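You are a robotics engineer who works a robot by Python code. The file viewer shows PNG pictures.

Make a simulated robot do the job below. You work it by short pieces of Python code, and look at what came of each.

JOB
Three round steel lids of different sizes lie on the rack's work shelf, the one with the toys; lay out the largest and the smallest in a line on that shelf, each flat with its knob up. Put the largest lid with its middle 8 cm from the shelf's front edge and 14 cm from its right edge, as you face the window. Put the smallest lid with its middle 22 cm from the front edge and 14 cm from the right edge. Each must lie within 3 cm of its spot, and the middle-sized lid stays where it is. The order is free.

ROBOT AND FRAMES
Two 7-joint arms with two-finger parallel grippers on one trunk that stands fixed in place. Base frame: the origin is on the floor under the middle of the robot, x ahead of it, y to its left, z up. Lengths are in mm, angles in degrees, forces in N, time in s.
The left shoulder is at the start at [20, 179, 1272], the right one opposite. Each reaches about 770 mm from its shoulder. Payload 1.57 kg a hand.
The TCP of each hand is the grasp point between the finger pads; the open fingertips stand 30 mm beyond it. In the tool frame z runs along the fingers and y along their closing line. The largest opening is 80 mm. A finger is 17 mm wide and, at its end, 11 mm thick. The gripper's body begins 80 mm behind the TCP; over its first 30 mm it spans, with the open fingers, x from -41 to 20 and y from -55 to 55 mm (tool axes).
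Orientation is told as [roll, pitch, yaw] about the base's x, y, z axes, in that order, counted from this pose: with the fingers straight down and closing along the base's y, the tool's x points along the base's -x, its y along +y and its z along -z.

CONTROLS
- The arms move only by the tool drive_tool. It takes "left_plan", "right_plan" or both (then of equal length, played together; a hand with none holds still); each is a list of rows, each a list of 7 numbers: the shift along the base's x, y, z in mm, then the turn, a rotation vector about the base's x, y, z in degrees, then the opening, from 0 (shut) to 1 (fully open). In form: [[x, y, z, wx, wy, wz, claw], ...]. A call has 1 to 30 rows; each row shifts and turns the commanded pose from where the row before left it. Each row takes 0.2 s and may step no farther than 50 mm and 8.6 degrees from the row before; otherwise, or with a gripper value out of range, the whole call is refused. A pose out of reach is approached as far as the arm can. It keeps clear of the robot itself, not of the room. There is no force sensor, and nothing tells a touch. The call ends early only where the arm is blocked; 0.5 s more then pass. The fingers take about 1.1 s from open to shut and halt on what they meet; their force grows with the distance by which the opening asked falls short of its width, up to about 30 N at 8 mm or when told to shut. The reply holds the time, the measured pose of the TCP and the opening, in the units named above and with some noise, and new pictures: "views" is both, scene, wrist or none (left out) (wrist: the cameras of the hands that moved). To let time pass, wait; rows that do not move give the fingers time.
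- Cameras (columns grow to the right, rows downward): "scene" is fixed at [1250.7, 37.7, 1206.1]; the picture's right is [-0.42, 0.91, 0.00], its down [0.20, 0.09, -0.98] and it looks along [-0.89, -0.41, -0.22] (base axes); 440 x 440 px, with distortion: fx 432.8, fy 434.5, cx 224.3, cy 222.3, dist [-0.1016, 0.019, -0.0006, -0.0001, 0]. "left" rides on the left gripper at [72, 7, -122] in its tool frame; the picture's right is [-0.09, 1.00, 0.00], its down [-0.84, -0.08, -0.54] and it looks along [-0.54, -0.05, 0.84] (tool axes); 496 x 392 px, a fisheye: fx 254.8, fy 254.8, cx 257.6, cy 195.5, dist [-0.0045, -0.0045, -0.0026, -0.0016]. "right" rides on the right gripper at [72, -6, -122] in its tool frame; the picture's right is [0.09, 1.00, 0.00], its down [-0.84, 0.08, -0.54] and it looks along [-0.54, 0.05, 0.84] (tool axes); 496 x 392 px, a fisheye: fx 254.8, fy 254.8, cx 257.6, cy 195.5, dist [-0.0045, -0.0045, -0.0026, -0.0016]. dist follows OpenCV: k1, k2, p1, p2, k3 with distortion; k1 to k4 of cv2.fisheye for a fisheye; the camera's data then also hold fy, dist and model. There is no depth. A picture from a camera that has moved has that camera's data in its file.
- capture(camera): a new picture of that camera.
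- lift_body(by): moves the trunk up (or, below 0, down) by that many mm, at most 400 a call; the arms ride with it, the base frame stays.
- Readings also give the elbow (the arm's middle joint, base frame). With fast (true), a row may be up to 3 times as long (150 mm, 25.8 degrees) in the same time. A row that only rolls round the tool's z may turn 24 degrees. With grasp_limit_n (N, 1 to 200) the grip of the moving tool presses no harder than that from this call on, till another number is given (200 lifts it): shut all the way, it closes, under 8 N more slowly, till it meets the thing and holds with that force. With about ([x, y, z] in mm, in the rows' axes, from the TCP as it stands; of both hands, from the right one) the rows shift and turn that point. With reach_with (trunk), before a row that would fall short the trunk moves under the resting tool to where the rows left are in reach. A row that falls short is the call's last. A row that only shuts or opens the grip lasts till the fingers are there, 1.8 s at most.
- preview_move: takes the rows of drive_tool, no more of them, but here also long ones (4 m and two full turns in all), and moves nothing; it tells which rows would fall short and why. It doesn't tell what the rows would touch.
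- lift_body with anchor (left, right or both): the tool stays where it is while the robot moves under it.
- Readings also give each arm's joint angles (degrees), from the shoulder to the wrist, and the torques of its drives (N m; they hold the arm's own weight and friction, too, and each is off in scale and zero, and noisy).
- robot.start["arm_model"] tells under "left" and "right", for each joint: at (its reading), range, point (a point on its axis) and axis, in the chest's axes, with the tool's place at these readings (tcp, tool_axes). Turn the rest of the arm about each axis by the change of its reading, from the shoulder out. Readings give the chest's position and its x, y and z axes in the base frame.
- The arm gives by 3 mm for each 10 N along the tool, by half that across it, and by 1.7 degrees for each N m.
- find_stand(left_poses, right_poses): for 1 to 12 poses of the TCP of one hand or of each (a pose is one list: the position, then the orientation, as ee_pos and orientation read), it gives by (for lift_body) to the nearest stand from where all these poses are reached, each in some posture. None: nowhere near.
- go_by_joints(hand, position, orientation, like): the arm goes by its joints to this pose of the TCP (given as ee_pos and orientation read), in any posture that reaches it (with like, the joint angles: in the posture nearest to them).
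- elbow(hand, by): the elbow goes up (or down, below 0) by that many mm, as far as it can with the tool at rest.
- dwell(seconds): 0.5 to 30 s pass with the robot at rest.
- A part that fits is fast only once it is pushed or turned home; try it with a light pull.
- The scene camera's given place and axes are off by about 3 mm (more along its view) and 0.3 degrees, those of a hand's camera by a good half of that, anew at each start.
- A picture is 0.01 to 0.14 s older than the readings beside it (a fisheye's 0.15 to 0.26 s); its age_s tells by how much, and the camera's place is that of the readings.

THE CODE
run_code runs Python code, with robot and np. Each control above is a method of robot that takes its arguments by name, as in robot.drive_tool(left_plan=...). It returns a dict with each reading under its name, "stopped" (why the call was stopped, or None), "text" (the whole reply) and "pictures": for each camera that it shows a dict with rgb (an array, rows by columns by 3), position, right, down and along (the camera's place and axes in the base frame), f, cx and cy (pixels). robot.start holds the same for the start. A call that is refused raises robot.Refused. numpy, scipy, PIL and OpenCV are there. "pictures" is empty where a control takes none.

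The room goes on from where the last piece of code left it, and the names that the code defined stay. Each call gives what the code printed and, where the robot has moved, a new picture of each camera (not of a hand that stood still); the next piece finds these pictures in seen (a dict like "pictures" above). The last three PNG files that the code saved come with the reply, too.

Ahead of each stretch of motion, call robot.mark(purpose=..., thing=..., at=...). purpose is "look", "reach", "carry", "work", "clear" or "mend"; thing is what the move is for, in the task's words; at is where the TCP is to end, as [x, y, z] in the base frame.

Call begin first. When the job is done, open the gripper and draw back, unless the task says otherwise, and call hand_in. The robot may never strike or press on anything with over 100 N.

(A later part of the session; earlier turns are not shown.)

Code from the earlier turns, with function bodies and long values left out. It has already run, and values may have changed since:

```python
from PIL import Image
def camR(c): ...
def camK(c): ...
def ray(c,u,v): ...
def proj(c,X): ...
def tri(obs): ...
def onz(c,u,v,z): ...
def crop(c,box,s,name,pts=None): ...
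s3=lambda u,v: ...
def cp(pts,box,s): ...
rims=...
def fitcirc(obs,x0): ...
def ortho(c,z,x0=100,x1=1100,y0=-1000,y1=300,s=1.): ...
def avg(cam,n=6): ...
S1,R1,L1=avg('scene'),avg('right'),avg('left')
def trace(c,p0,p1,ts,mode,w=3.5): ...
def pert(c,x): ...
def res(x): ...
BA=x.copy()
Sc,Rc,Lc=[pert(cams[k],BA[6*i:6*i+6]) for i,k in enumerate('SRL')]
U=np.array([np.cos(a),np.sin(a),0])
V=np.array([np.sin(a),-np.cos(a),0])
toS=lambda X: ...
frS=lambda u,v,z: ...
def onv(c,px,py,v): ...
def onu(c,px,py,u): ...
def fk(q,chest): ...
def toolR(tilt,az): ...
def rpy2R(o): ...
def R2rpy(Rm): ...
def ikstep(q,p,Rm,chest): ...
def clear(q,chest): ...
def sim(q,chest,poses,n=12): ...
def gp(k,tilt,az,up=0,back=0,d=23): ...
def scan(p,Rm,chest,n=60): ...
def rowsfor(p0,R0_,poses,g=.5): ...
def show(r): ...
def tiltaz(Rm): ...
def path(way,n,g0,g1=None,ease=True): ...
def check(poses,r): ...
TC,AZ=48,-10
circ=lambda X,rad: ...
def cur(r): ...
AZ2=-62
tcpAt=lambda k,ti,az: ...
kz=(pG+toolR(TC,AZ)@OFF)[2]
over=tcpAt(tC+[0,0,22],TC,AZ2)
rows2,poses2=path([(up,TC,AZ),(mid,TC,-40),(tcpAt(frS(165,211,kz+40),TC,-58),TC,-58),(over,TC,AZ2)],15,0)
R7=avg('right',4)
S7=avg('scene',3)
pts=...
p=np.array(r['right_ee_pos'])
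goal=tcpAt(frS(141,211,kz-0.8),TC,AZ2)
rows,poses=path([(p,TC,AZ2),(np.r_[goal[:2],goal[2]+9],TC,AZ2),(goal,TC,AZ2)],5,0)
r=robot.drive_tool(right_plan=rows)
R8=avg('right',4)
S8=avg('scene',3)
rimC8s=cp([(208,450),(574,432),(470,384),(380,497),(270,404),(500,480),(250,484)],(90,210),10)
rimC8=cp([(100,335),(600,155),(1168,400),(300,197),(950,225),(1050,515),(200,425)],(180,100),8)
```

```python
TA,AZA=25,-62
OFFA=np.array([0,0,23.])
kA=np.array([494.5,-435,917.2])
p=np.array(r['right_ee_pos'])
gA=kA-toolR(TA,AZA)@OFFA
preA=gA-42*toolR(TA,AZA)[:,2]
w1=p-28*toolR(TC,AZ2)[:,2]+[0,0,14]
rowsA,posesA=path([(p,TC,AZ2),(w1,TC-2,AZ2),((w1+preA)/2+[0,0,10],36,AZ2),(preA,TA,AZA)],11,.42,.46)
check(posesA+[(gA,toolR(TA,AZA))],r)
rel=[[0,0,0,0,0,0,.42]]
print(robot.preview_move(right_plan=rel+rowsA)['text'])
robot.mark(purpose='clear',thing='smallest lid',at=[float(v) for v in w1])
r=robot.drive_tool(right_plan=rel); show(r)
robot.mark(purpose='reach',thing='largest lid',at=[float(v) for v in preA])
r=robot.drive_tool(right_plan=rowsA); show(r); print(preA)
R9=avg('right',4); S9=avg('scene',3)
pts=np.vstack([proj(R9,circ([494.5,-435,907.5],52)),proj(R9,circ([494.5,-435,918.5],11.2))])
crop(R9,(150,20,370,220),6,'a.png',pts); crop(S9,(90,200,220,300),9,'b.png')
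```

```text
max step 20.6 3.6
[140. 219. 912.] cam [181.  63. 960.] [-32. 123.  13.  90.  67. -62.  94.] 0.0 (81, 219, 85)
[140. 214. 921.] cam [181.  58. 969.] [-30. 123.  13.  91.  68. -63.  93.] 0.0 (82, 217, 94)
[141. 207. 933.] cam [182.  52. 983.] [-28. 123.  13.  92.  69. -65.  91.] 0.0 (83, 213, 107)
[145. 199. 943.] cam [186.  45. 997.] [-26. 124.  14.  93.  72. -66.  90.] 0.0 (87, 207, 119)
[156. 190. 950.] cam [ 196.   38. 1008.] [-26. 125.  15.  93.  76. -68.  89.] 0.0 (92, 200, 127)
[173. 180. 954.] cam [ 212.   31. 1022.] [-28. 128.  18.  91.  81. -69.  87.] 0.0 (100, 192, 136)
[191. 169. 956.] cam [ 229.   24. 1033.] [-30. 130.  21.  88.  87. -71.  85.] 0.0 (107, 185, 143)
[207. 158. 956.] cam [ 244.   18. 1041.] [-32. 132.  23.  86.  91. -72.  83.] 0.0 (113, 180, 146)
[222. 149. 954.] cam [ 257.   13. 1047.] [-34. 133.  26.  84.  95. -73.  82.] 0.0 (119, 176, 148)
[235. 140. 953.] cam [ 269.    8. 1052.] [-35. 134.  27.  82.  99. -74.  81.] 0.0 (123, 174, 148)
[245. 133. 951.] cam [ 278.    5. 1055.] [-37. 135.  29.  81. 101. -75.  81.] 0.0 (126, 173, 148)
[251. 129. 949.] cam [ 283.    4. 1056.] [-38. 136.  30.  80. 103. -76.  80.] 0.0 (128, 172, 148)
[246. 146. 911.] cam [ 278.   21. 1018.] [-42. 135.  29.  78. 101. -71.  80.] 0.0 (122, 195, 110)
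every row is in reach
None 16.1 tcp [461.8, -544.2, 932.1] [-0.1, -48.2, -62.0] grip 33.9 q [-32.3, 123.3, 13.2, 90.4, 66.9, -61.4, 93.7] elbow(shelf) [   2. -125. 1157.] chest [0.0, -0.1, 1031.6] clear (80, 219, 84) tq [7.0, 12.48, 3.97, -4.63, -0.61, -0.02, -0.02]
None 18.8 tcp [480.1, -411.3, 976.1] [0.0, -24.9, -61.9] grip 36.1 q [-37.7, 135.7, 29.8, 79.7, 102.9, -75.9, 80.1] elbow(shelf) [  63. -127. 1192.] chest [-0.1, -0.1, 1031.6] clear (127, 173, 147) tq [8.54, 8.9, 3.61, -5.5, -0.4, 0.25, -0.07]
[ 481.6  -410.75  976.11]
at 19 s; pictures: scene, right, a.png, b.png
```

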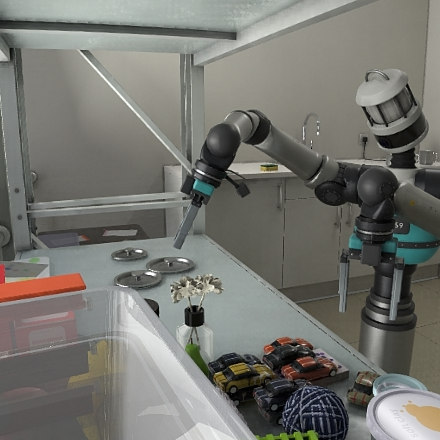

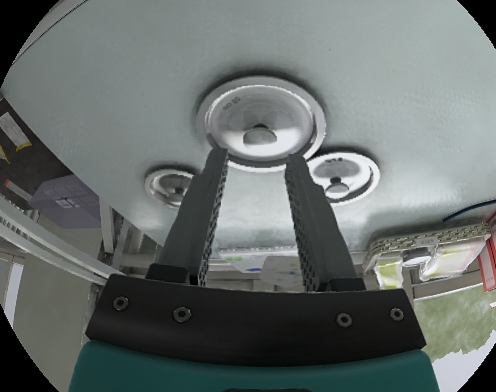

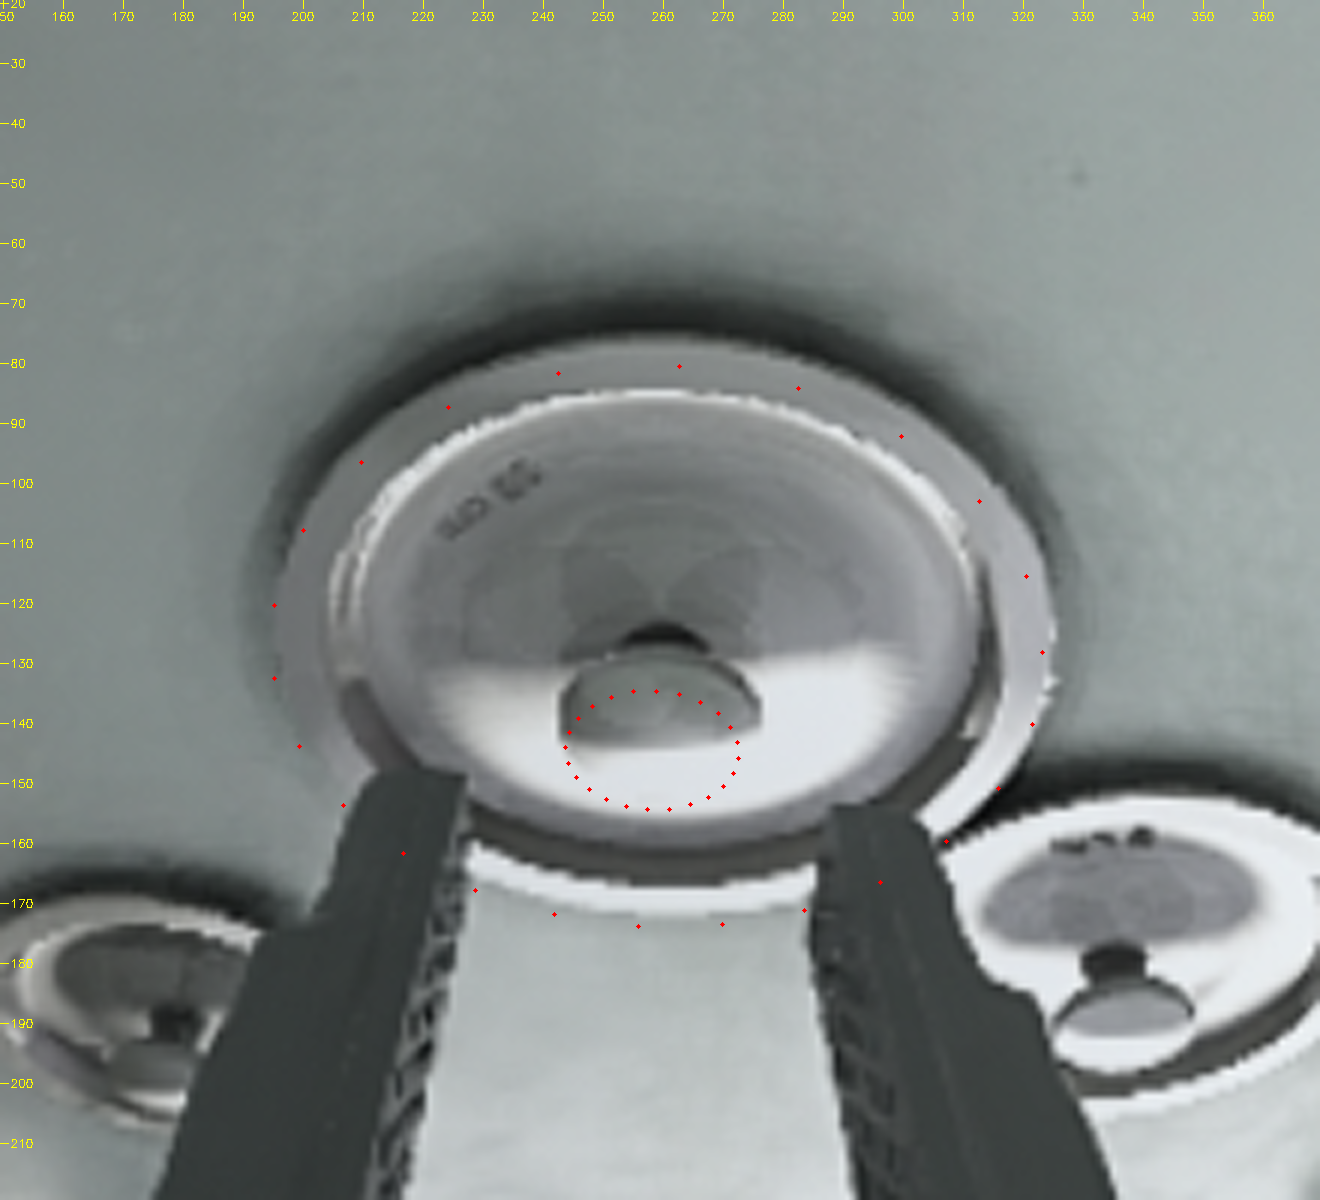

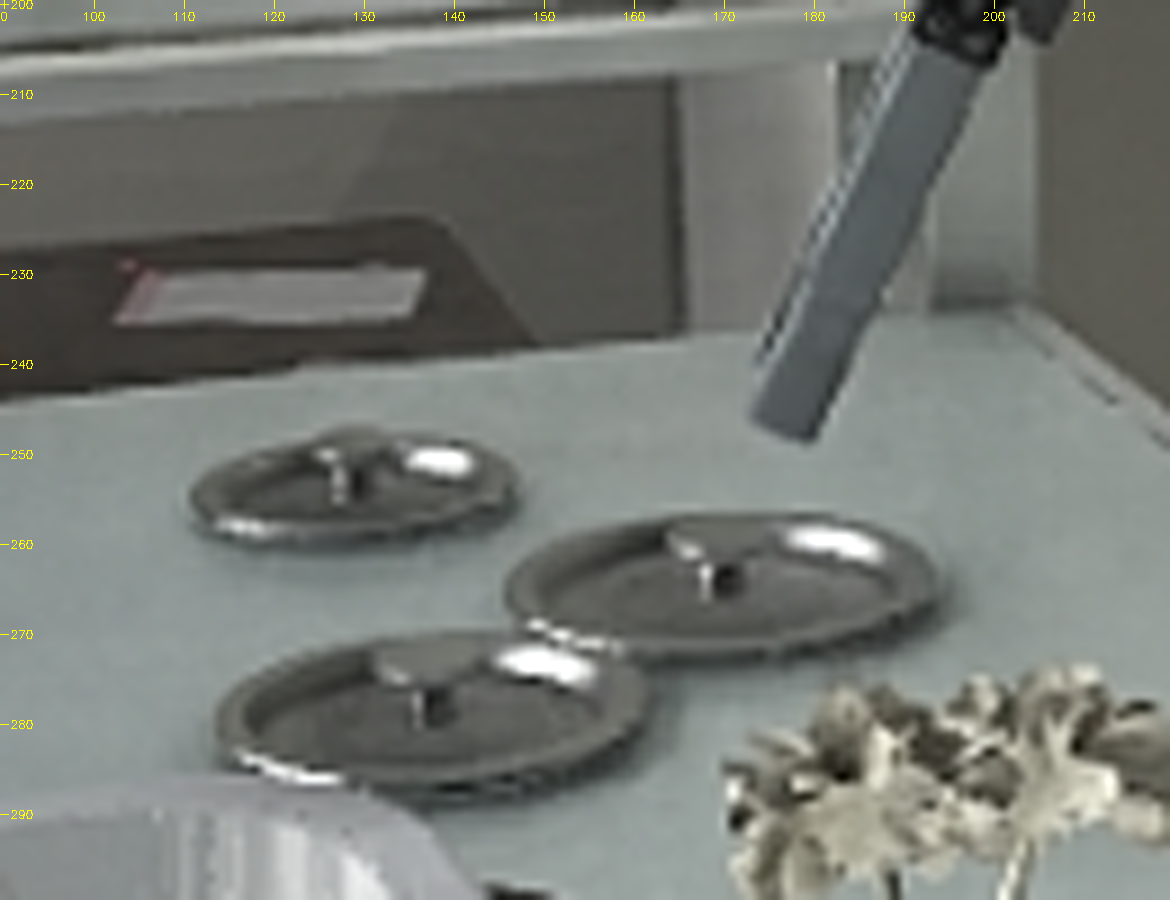

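```python
rimA9=cp([(660,335),(273,630),(1057,630),(660,914),(400,410),(930,410),(1020,790),(500,893),(780,903),(300,525),(1020,510)],(150,20),6)
rimA7=cp([(150,320),(270,10),(200,490),(400,646),(700,680),(185,135)],(340,0),6)
rimA8=cp([(153,550),(400,150),(650,15),(230,335),(200,700),(600,857)],(340,0),6)
for obs in ([(R9,rimA9),(R7,rimA7),(R8,rimA8)],[(R9,rimA9),(Rc,rims['A'][2][1]),(Lc,rims['A'][1][1]),(Sc,rims['A'][0][1])]):
    print(fitcirc(obs,np.array([494,-435,907,52.])))
print(tri([(R9,259.3,141.3),(R7,476.7,79),(R8,488,120)]))
print(tri([(R9,259.3,141.3),(Rc,179.2,210.7),(Lc,40.9,158.3),(Sc,169.5,259)]))
for z in (915,916.5,918): print(onz(R9,259.3,141.3,z),np.linalg.norm(onz(R9,242.4,140,z)-onz(R9,276.2,142,z)))
p9=np.array(r['right_ee_pos']); Rm9=rpy2R(r['right_orientation'])
print(proj(R9,[p9+Rm9@[8.5,s*19.7,30] for s in (-1,1)]), Rm9.T@(R9['position']-p9))
print(proj(Sc,[p9+Rm9@[x,20,30] for x in (-8.5,8.5)]),cp([(752,418),(812,442)],(90,200),9))
```

```text
(array([ 494.51, -431.45,  904.81,   52.88]), array([ 1.63, -1.16,  1.33, -1.31,  0.9 ,  0.94, -2.99, -2.9 , -0.84,  0.37,  1.76,  4.03,  1.97,  2.02, -1.83, -0.96,  2.33, -0.07, -2.85, -3.63, -0.89,
       -0.69,  0.17]))
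(array([ 494.45, -432.64,  907.13,   52.81]), array([-1.36,  0.08,  0.51,  1.18, -0.84, -1.99, -1.89, -0.26,  1.44,  0.2 , -0.46,  1.15,  2.58,  2.42,  1.98,  0.2 , -1.18,  0.77, -0.44,  0.25,  1.69,
       -0.91,  1.98,  0.8 , -0.01, -1.13,  1.52, -0.45, -0.11, -0.52, -0.2 ,  0.41, -0.14]))
(array([ 493.6 , -431.87,  916.29]), [0.9, 1.1, 1.0])
(array([ 493.73, -435.49,  916.99]), [2.5, 0.1, 1.2, 2.4])
[ 494.81 -434.11  915.  ] 26.557725160113367
[ 494.02 -432.81  916.5 ] 26.275796018286258
[ 493.23 -431.51  918.  ] 25.993866876459123
[[226.73 148.18]
 [287.58 153.23]] [  71.59   -5.66 -121.65]
[[172.91 246.22]
 [180.41 249.39]] [(173.05555555555554, 245.94444444444446), (179.72222222222223, 248.61111111111111)]
at 19 s; pictures: none, as the robot has not moved
```

```python
kA=np.array([494.0,-433,915.4]); gA=kA-toolR(TA,AZA)@OFFA
p=np.array(r['right_ee_pos'])
rows,poses=path([(p,TA,AZA),(gA-16*toolR(TA,AZA)[:,2],TA,AZA),(gA,TA,AZA)],6,.46,.5)
robot.mark(purpose='reach',thing='largest lid',at=[float(v) for v in gA])
r=robot.drive_tool(right_plan=rows); show(r); print(gA)
R10=avg('right',4); S10=avg('scene',3)
p10=np.array(r['right_ee_pos']); Rm10=rpy2R(r['right_orientation'])
pts=np.vstack([proj(R10,circ([494.1,-432.9,916.5],13.1)),proj(R10,[p10+Rm10@[0,s*20,23] for s in (-1,1)])])
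crop(R10,(165,80,355,220),7,'a.png',pts); crop(S10,(130,220,210,290),12,'b.png')
```

```text
max step 9.2 0.0
None 20.6 tcp [490.8, -425.7, 936.2] [0.0, -24.8, -61.9] grip 40.2 q [-42.9, 134.8, 28.9, 78.2, 101.1, -70.8, 80.2] elbow(shelf) [  70. -120. 1174.] chest [0.0, -0.1, 1031.6] clear (122, 196, 107) tq [8.78, 8.22, 3.61, -4.95, -0.33, 0.12, -0.02]
[ 489.44 -424.42  936.25]
at 21 s; pictures: scene, right, a.png, b.png
```

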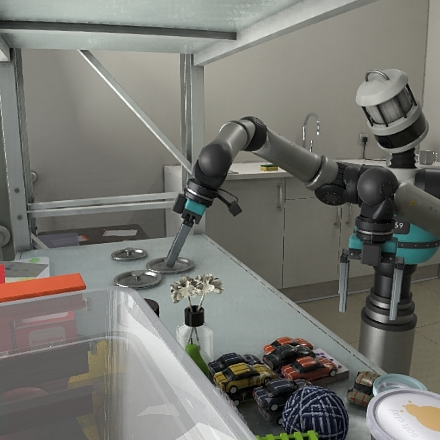

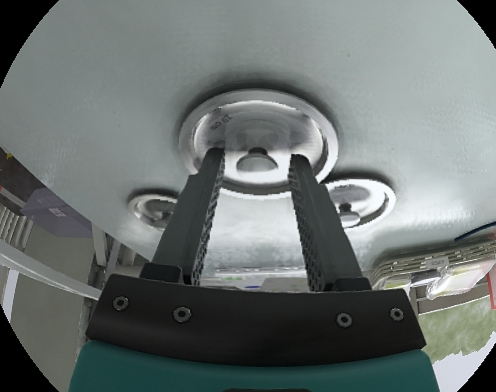

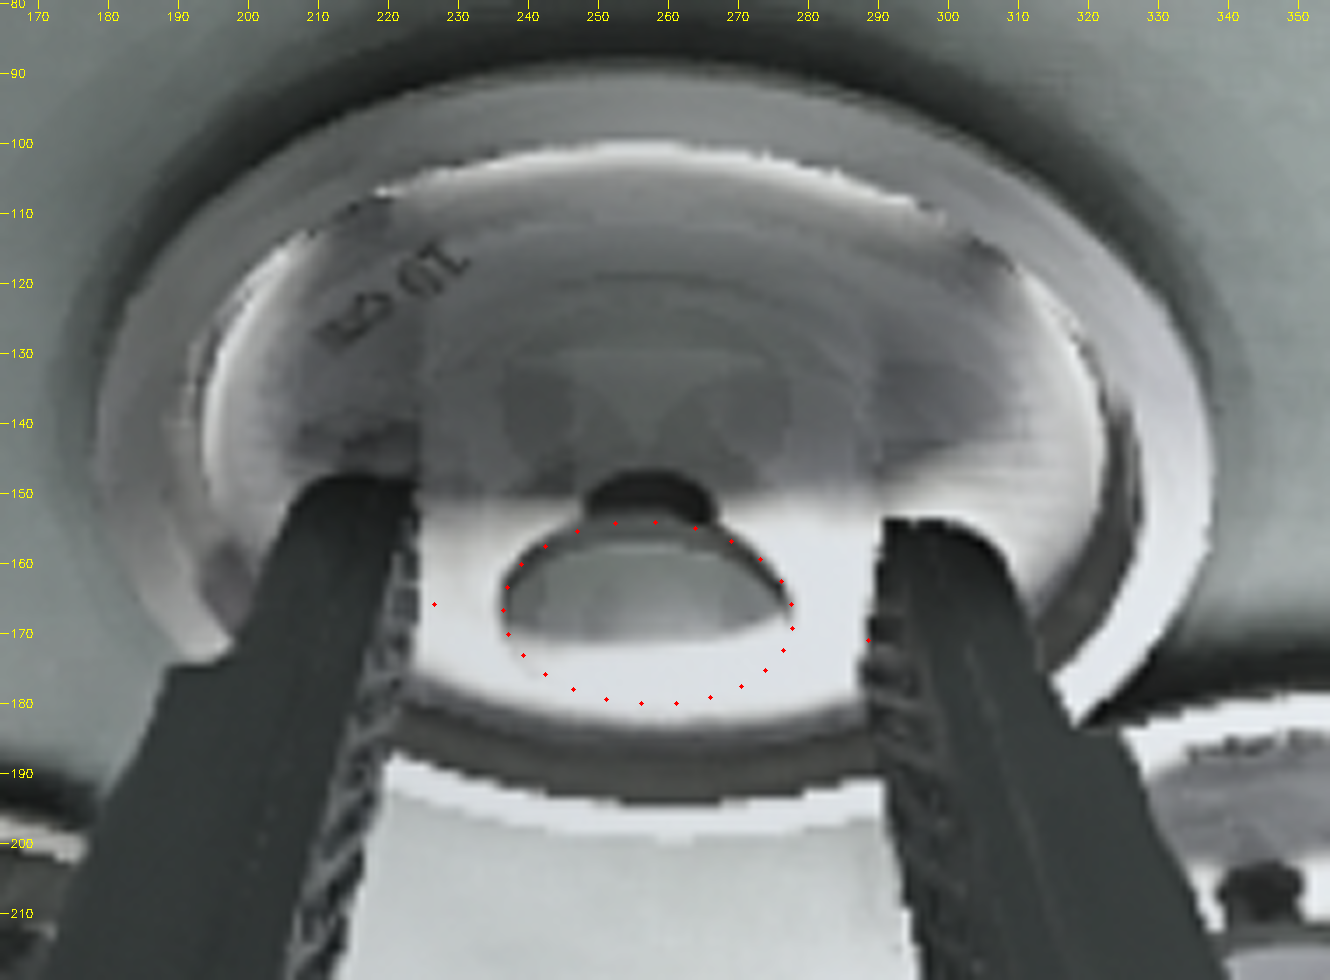

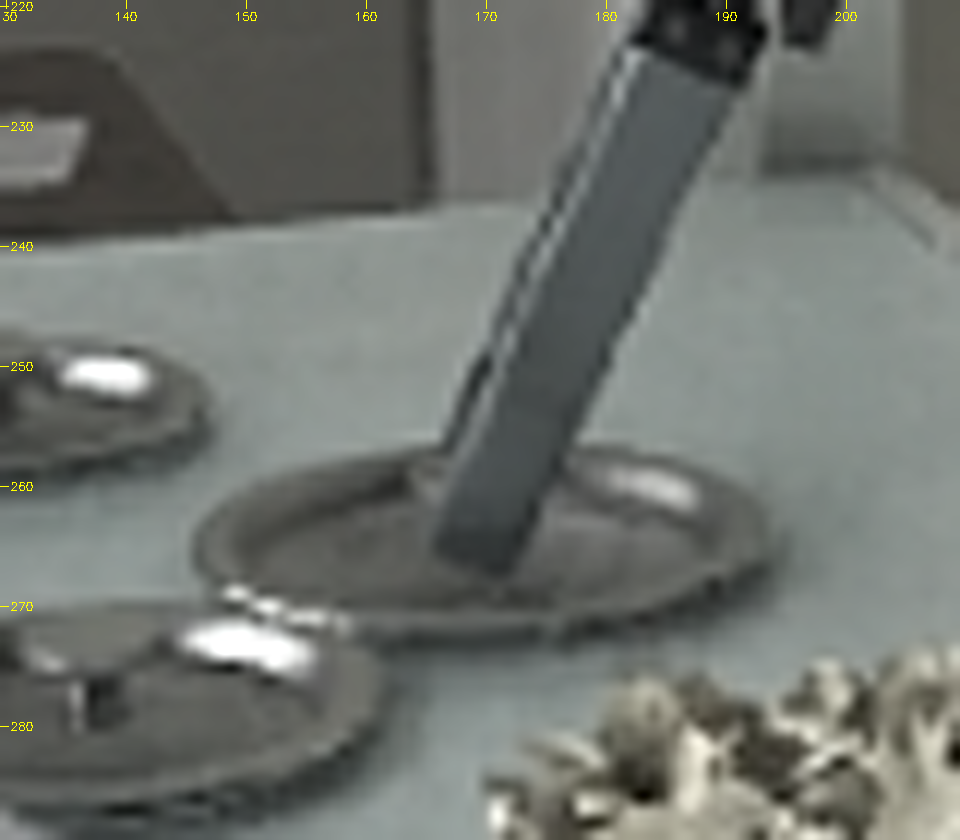

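```python
r=robot.drive_tool(right_plan=[[0,0,0,0,0,0,0]],grasp_limit_n=18); show(r)
R11=robot.capture(camera='right')['pictures']['right']
assert 23<r['right_grip_width']<28
pGA=np.array(r['right_ee_pos']); RA=toolR(TA,AZA)
kA_now=np.array([494.1,-432.9,915.2]); offw=kA_now-pGA
goalA=frS(140,71,915.2)-offw
overA=goalA+[0,0,14]
rowsB,posesB=path([(pGA,TA,AZA),(pGA+[-3,0,18],TA,AZA),((pGA+goalA)/2+[0,0,32],TA,AZA),(goalA+(pGA-goalA)*.1+[0,0,25],TA,AZA),(overA,TA,AZA)],11,0)
check(posesB,r); txt=robot.preview_move(right_plan=rowsB)['text']; print(txt)
assert 'every row' in txt
robot.mark(purpose='carry',thing='largest lid',at=[float(v) for v in goalA])
r=robot.drive_tool(right_plan=rowsB); show(r); print(overA)
R12=avg('right',4); S12=avg('scene',3)
pts=np.vstack([proj(R12,[frS(0,v,900.5) for v in range(0,460,30)]),proj(R12,[frS(u,0,900.5) for u in range(0,460,30)]),proj(R12,circ(frS(141,211,906),42))])
crop(R12,(0,0,496,392),3,'a.png',pts); crop(S12,(90,90,330,310),5,'b.png')
```

```text
None 21.7 tcp [490.7, -425.7, 936.1] [0.0, -24.8, -61.9] grip 25.6 q [-42.9, 134.8, 28.9, 78.2, 101.1, -70.8, 80.2] elbow(shelf) [  70. -120. 1174.] chest [0.0, -0.1, 1031.6] clear (122, 196, 107) tq [8.87, 8.6, 3.63, -5.05, -0.34, 0.13, -0.02]
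max step 21.4 0.0
[247. 146. 909.] cam [ 279.   21. 1016.] [-43. 135.  29.  78. 101. -71.  80.] 0.0 (122, 196, 108)
[247. 146. 917.] cam [ 279.   20. 1025.] [-42. 135.  29.  78. 101. -72.  80.] 0.0 (122, 192, 116)
[245. 144. 927.] cam [ 277.   18. 1034.] [-41. 135.  29.  78. 102. -73.  79.] 0.0 (123, 187, 126)
[239. 140. 932.] cam [ 271.   14. 1039.] [-39. 134.  29.  80. 101. -74.  79.] 0.0 (120, 184, 131)
[225. 131. 937.] cam [ 257.    6. 1044.] [-35. 132.  27.  84. 100. -75.  80.] 0.0 (113, 182, 136)
[207. 120. 940.] cam [ 239.   -6. 1047.] [-30. 128.  25.  89.  98. -76.  81.] 0.0 (106, 182, 139)
[191. 109. 941.] cam [ 223.  -16. 1048.] [-25. 125.  23.  93.  96. -78.  82.] 0.0 (100, 184, 140)
[175.  99. 940.] cam [ 208.  -26. 1047.] [-21. 122.  21.  98.  94. -80.  83.] 0.0 (95, 187, 138)
[161.  90. 937.] cam [ 194.  -35. 1045.] [-16. 119.  18. 101.  92. -81.  84.] 0.0 (92, 192, 136)
[151.  83. 934.] cam [ 183.  -42. 1042.] [-12. 116.  16. 104.  90. -83.  84.] 0.0 (89, 196, 133)
[143.  78. 928.] cam [ 175.  -47. 1036.] [ -9. 114.  14. 106.  89. -84.  85.] 0.0 (88, 202, 127)
[139.  76. 923.] cam [ 171.  -50. 1030.] [ -8. 112.  12. 108.  87. -85.  85.] 0.0 (87, 208, 122)
every row is in reach
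None 24.3 tcp [363.8, -450.1, 950.8] [0.0, -24.8, -61.9] grip 25.6 q [-6.9, 113.7, 11.3, 107.8, 88.7, -83.6, 85.0] elbow(shelf) [ -68. -157. 1150.] chest [0.1, 0.6, 1030.6] clear (90, 206, 123) tq [4.17, 14.85, 4.77, -4.01, -0.3, 0.05, -0.06]
[ 364.5  -452.23  950.1 ]
at 24 s; pictures: scene, right, a.png, b.png
```

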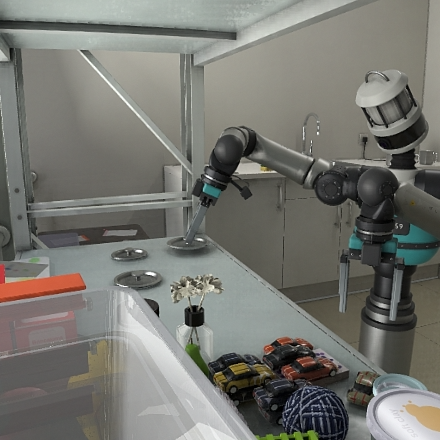

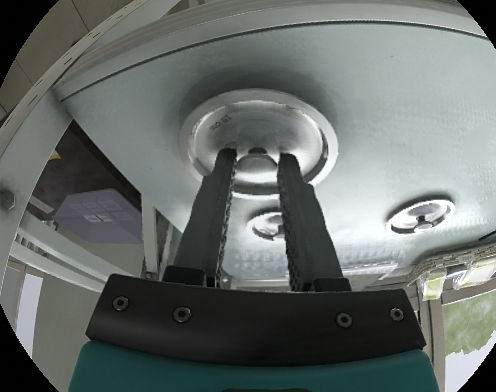

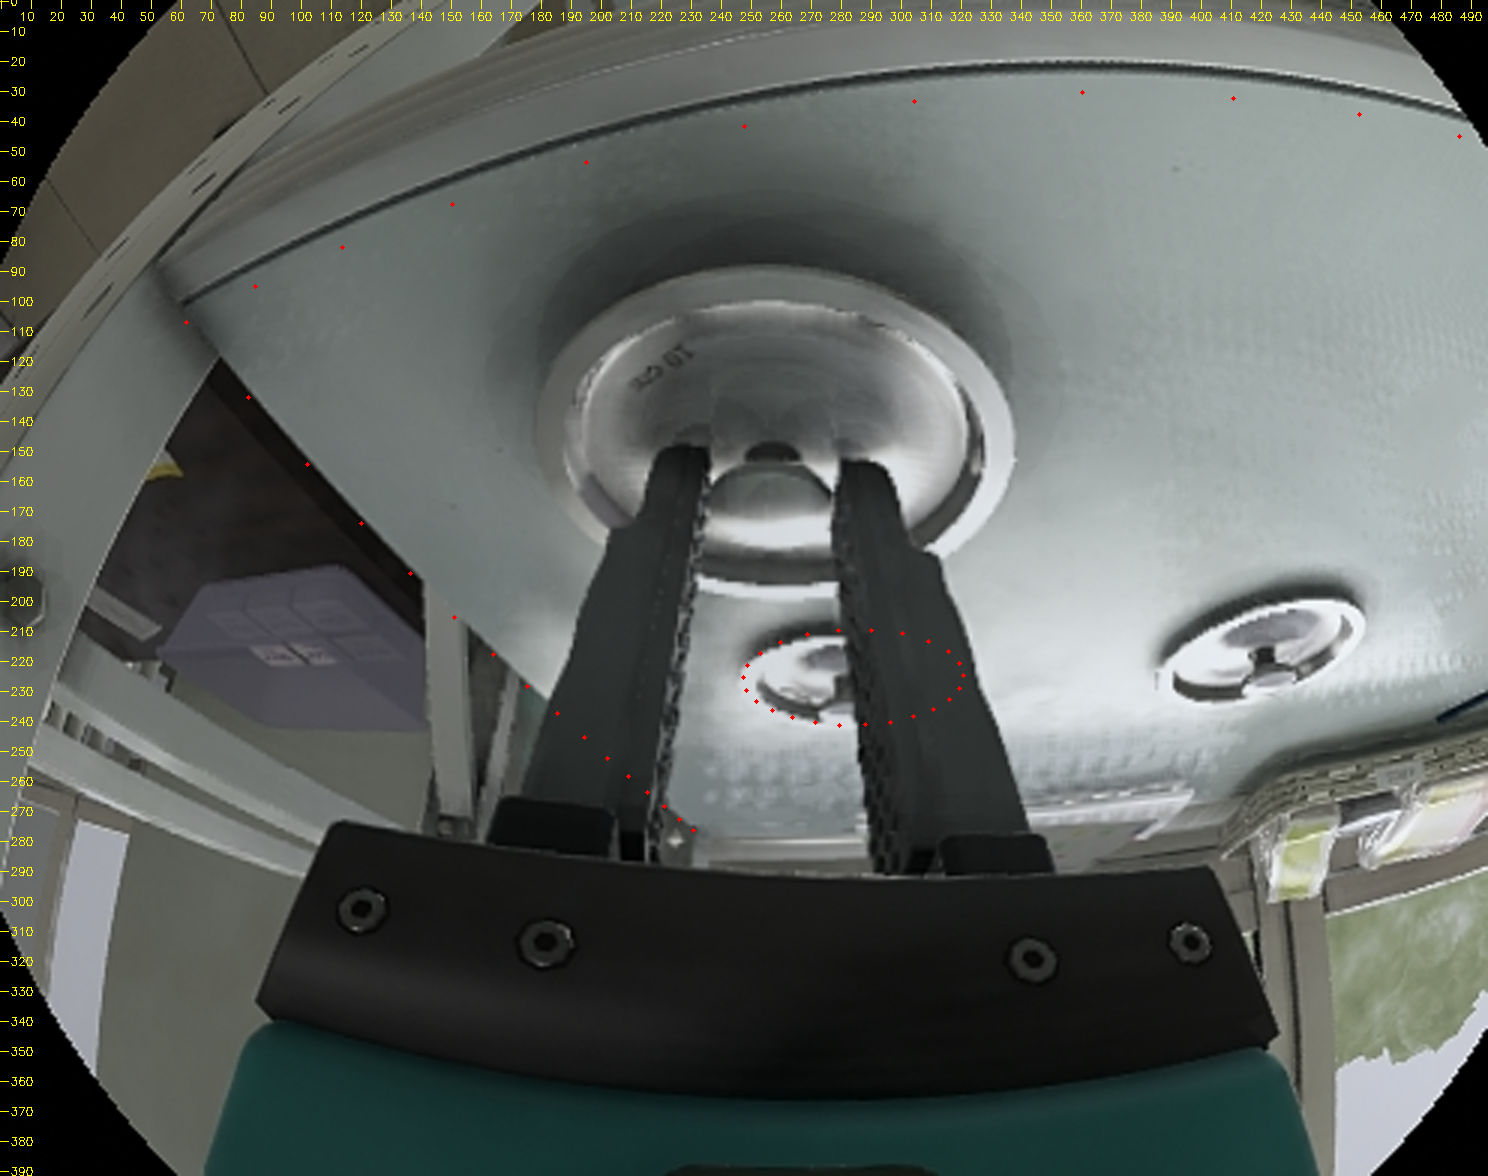

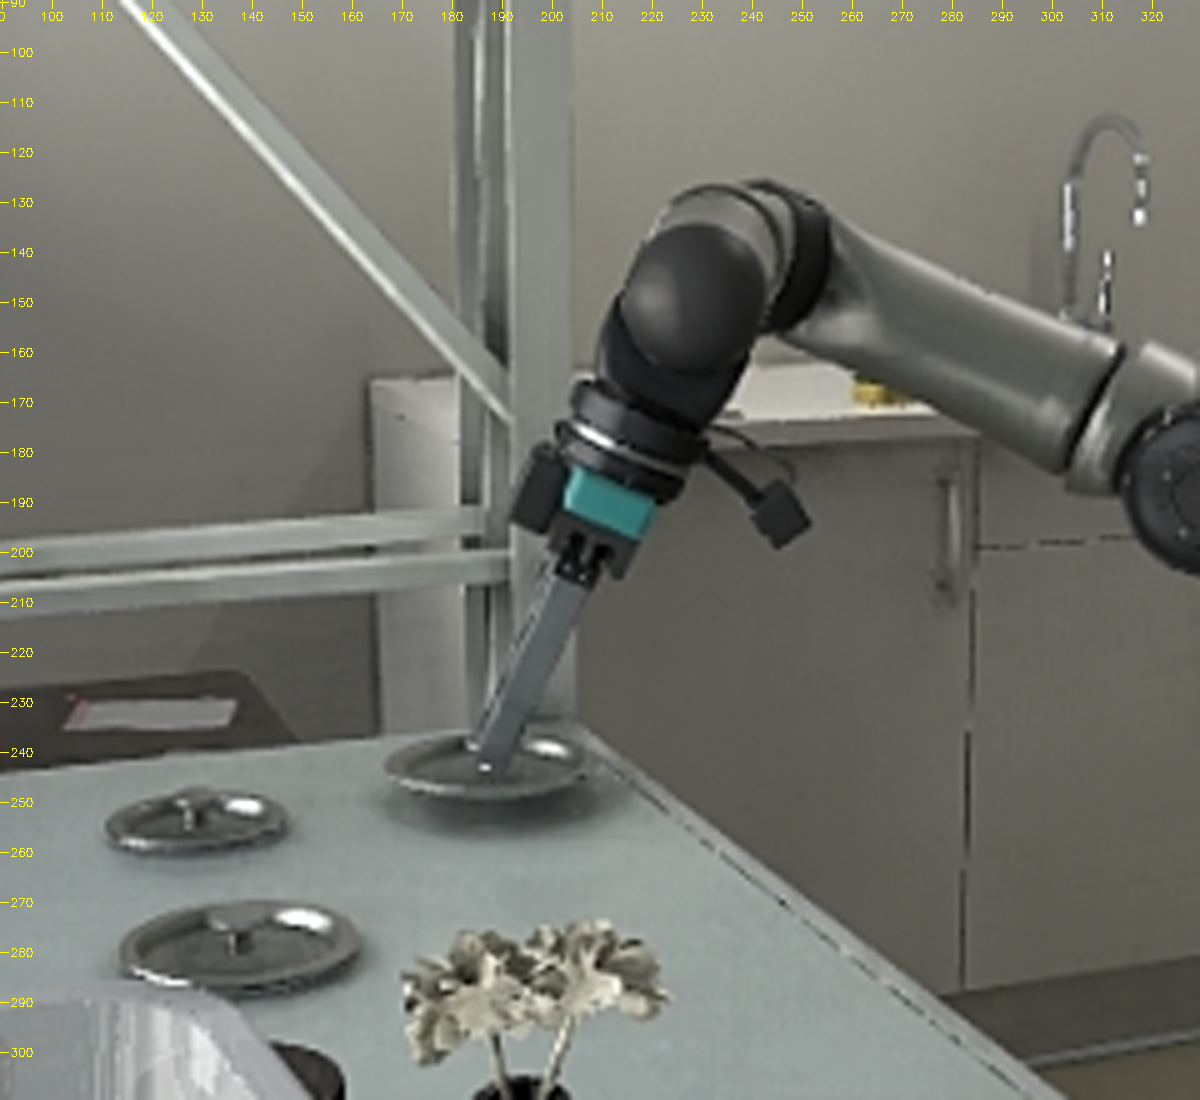

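```python
sm=[toS(onz(R12,*q,900.5)).round(1) for q in [(120,71),(200,44),(280,26.5),(360,21.5),(440,28)]]; print('seam',sm)
print('outer',[toS(onz(R12,*q,900.5)).round(1) for q in [(150,35),(200,20),(250,8)]])
print('right',[toS(onz(R12,*q,900.5)).round(1) for q in [(80,126),(110,160),(140,192)]])
p=np.array(r['right_ee_pos']); print('lid',toS(p+offw))
goal=np.r_[p[:2],pGA[2]-1.0]
rows,poses=path([(p,TA,AZA),((p+goal)/2,TA,AZA),(goal,TA,AZA)],4,0)
r=robot.drive_tool(right_plan=rows); show(r); print(goal)
R13=avg('right',4); S13=avg('scene',3)
crop(R13,(165,70,355,220),7,'a.png'); crop(S13,(100,210,230,300),9,'b.png')
```

```text
seam [array([ 69.2,  -5.5, 900.5]), array([124.7,  -5.1, 900.5]), array([168.2,  -5.8, 900.5]), array([209.9,  -5.4, 900.5]), array([259.6,  -5.1, 900.5])]
outer [array([ 99.7, -20.1, 900.5]), array([129.4, -18.9, 900.5]), array([155.6, -18.9, 900.5])]
right [array([  2.8,  23.6, 900.5]), array([  3.3,  69.1, 900.5]), array([  2.9, 122.9, 900.5])]
lid [141.01  69.   929.9 ]
max step 4.9 0.0
None 25.3 tcp [363.5, -450.9, 937.7] [0.0, -24.9, -61.9] grip 25.6 q [-7.5, 112.4, 10.1, 108.8, 86.8, -82.3, 86.0] elbow(shelf) [ -65. -155. 1144.] chest [0.0, 0.8, 1030.7] clear (88, 220, 109) tq [3.16, 12.52, 3.58, -2.79, -0.27, 0.24, 0.06]
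[ 363.8 -450.1  935.1]
at 25 s; pictures: scene, right, a.png, b.png
```

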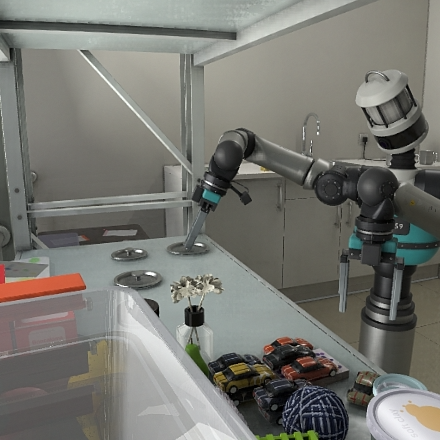

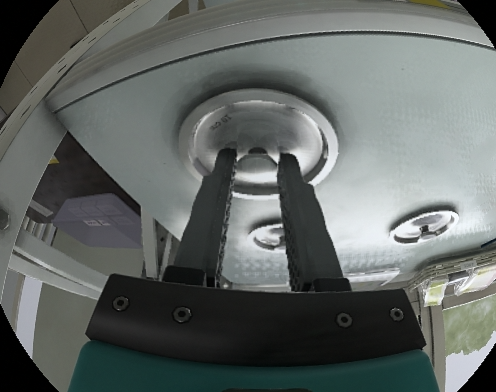

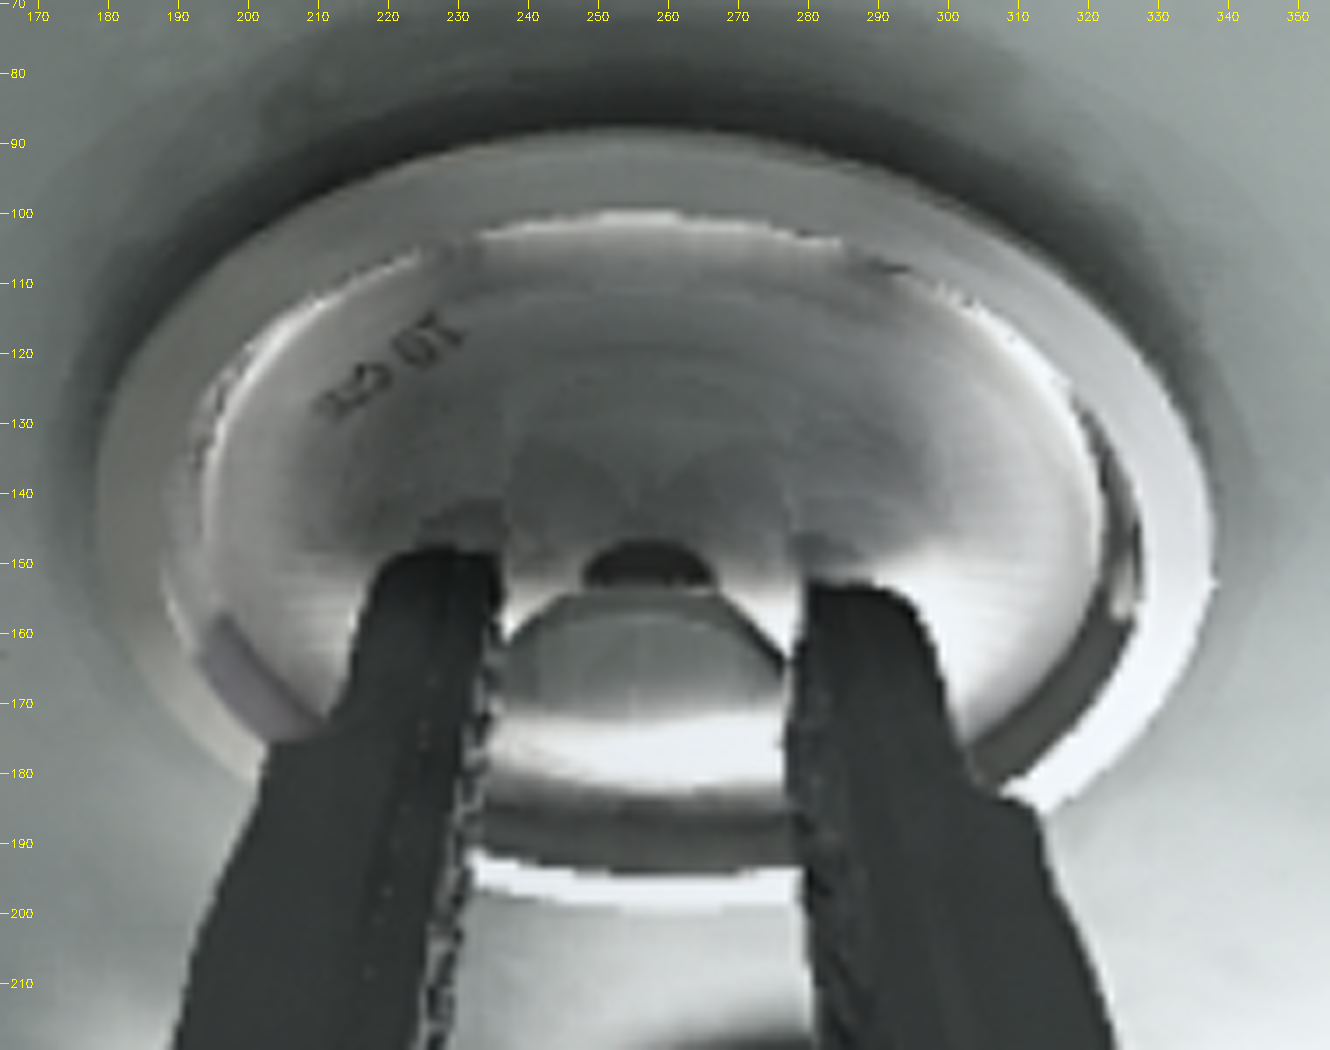

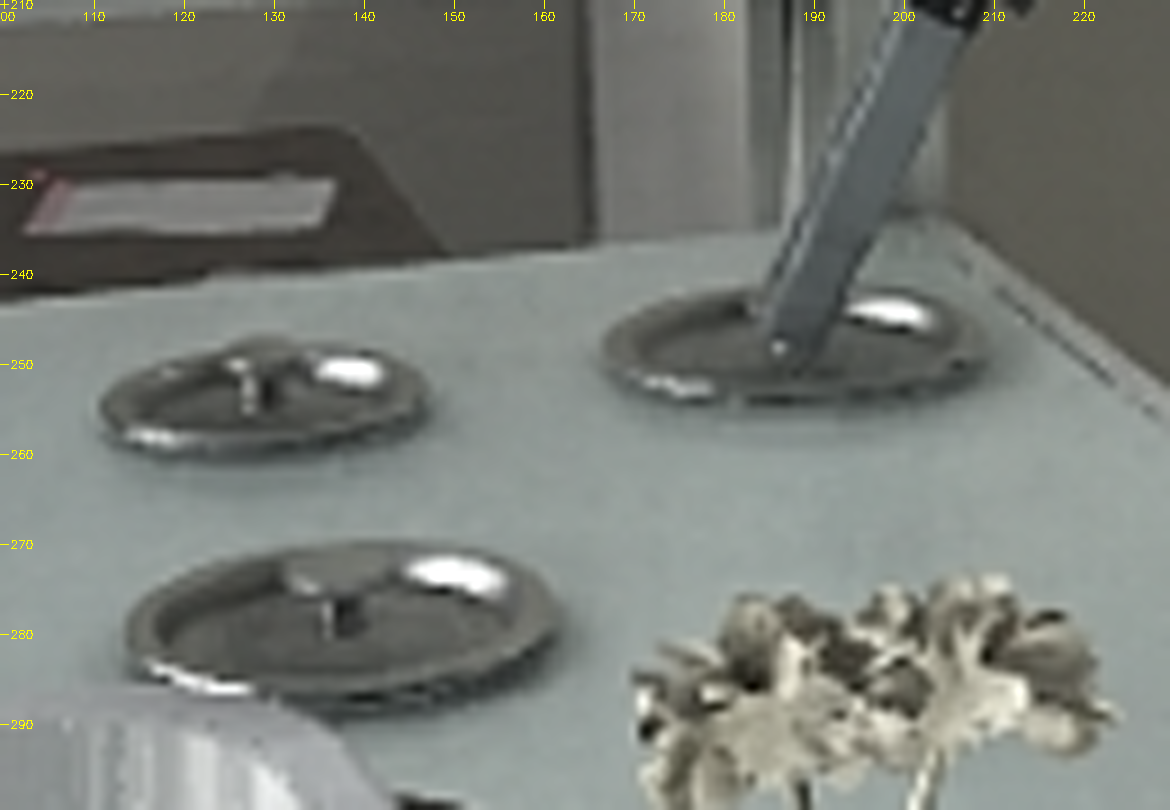

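```python
p=np.array(r['right_ee_pos']); zA=toolR(TA,AZA)[:,2]
end=p-90*V+25*U+[0,0,85]
rows,poses=path([(p,TA,AZA),(p-30*zA+[0,0,8],TA,AZA),(end,18,AZA)],9,.52)
for i,g in enumerate([.52,.52,.52,.6,.72,.85,1,1,1]): rows[i][6]=g
check(poses,r); txt=robot.preview_move(right_plan=rows)['text']; print(txt); assert 'every row' in txt
robot.mark(purpose='clear',thing='largest lid',at=[float(v) for v in end])
r=robot.drive_tool(right_plan=[[0,0,0,0,0,0,.52]]); show(r)
r=robot.drive_tool(right_plan=rows); show(r)
R14=avg('right',4); S14=avg('scene',5)
crop(R14,(0,0,496,392),3,'a.png'); crop(S14,(100,210,230,300),9,'b.png')
d=np.abs(S14['rgb'].astype(int)-S1['rgb']).max(2); Image.fromarray(np.hstack([S1['rgb'],S14['rgb'],np.repeat(np.clip(d*4,0,255).astype(np.uint8)[...,None],3,2)])).save('c.png')
```

```text
max step 19.0 1.7
[139.  74. 911.] cam [ 171.  -52. 1018.] [ -7. 112.  10. 109.  87. -83.  86.] 0.0 (88, 219, 109)
[140.  72. 919.] cam [ 172.  -53. 1027.] [ -6. 113.  10. 109.  88. -83.  86.] 0.0 (90, 211, 118)
[141.  68. 933.] cam [ 173.  -57. 1040.] [ -5. 114.  11. 109.  89. -85.  85.] 0.0 (93, 198, 131)
[143.  61. 946.] cam [ 175.  -64. 1054.] [ -4. 115.  12. 109.  91. -86.  85.] 0.0 (98, 185, 145)
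[146.  51. 959.] cam [ 178.  -73. 1067.] [ -3. 116.  13. 109.  93. -88.  86.] 0.0 (104, 173, 158)
[150.  38. 971.] cam [ 181.  -85. 1082.] [ -2. 117.  15. 110.  96. -90.  86.] 0.0 (111, 161, 171)
[154.  22. 981.] cam [ 185.  -99. 1095.] [ -1. 118.  16. 111. 100. -92.  87.] 0.0 (117, 152, 182)
[159.   5. 988.] cam [ 188. -112. 1105.] [ -0. 119.  18. 112. 103. -93.  88.] 0.0 (124, 147, 191)
[163. -10. 992.] cam [ 191. -124. 1113.] [  1. 120.  19. 113. 106. -94.  90.] 0.0 (129, 145, 198)
[165. -19. 994.] cam [ 193. -131. 1116.] [  1. 120.  19. 113. 108. -95.  90.] 0.0 (133, 145, 201)
every row is in reach
None 26.2 tcp [363.8, -450.2, 936.2] [0.0, -24.9, -61.9] grip 41.6 q [-7.6, 112.3, 10.0, 108.9, 86.6, -82.2, 86.2] elbow(shelf) [ -65. -155. 1144.] chest [0.1, 0.6, 1030.6] clear (87, 221, 107) tq [4.92, 13.64, 4.42, -3.02, -0.46, 0.13, 0.02]
None 28.4 tcp [317.2, -370.2, 1020.5] [-0.2, -18.0, -62.0] grip 79.7 q [0.8, 120.4, 19.1, 113.7, 107.7, -94.4, 90.7] elbow(shelf) [ -67. -182. 1183.] chest [0.2, 0.7, 1030.6] clear (133, 147, 200) tq [3.29, 11.38, 4.07, -4.99, -0.15, -0.04, -0.07]
at 28 s; pictures: scene, right, a.png, b.png, c.png
```

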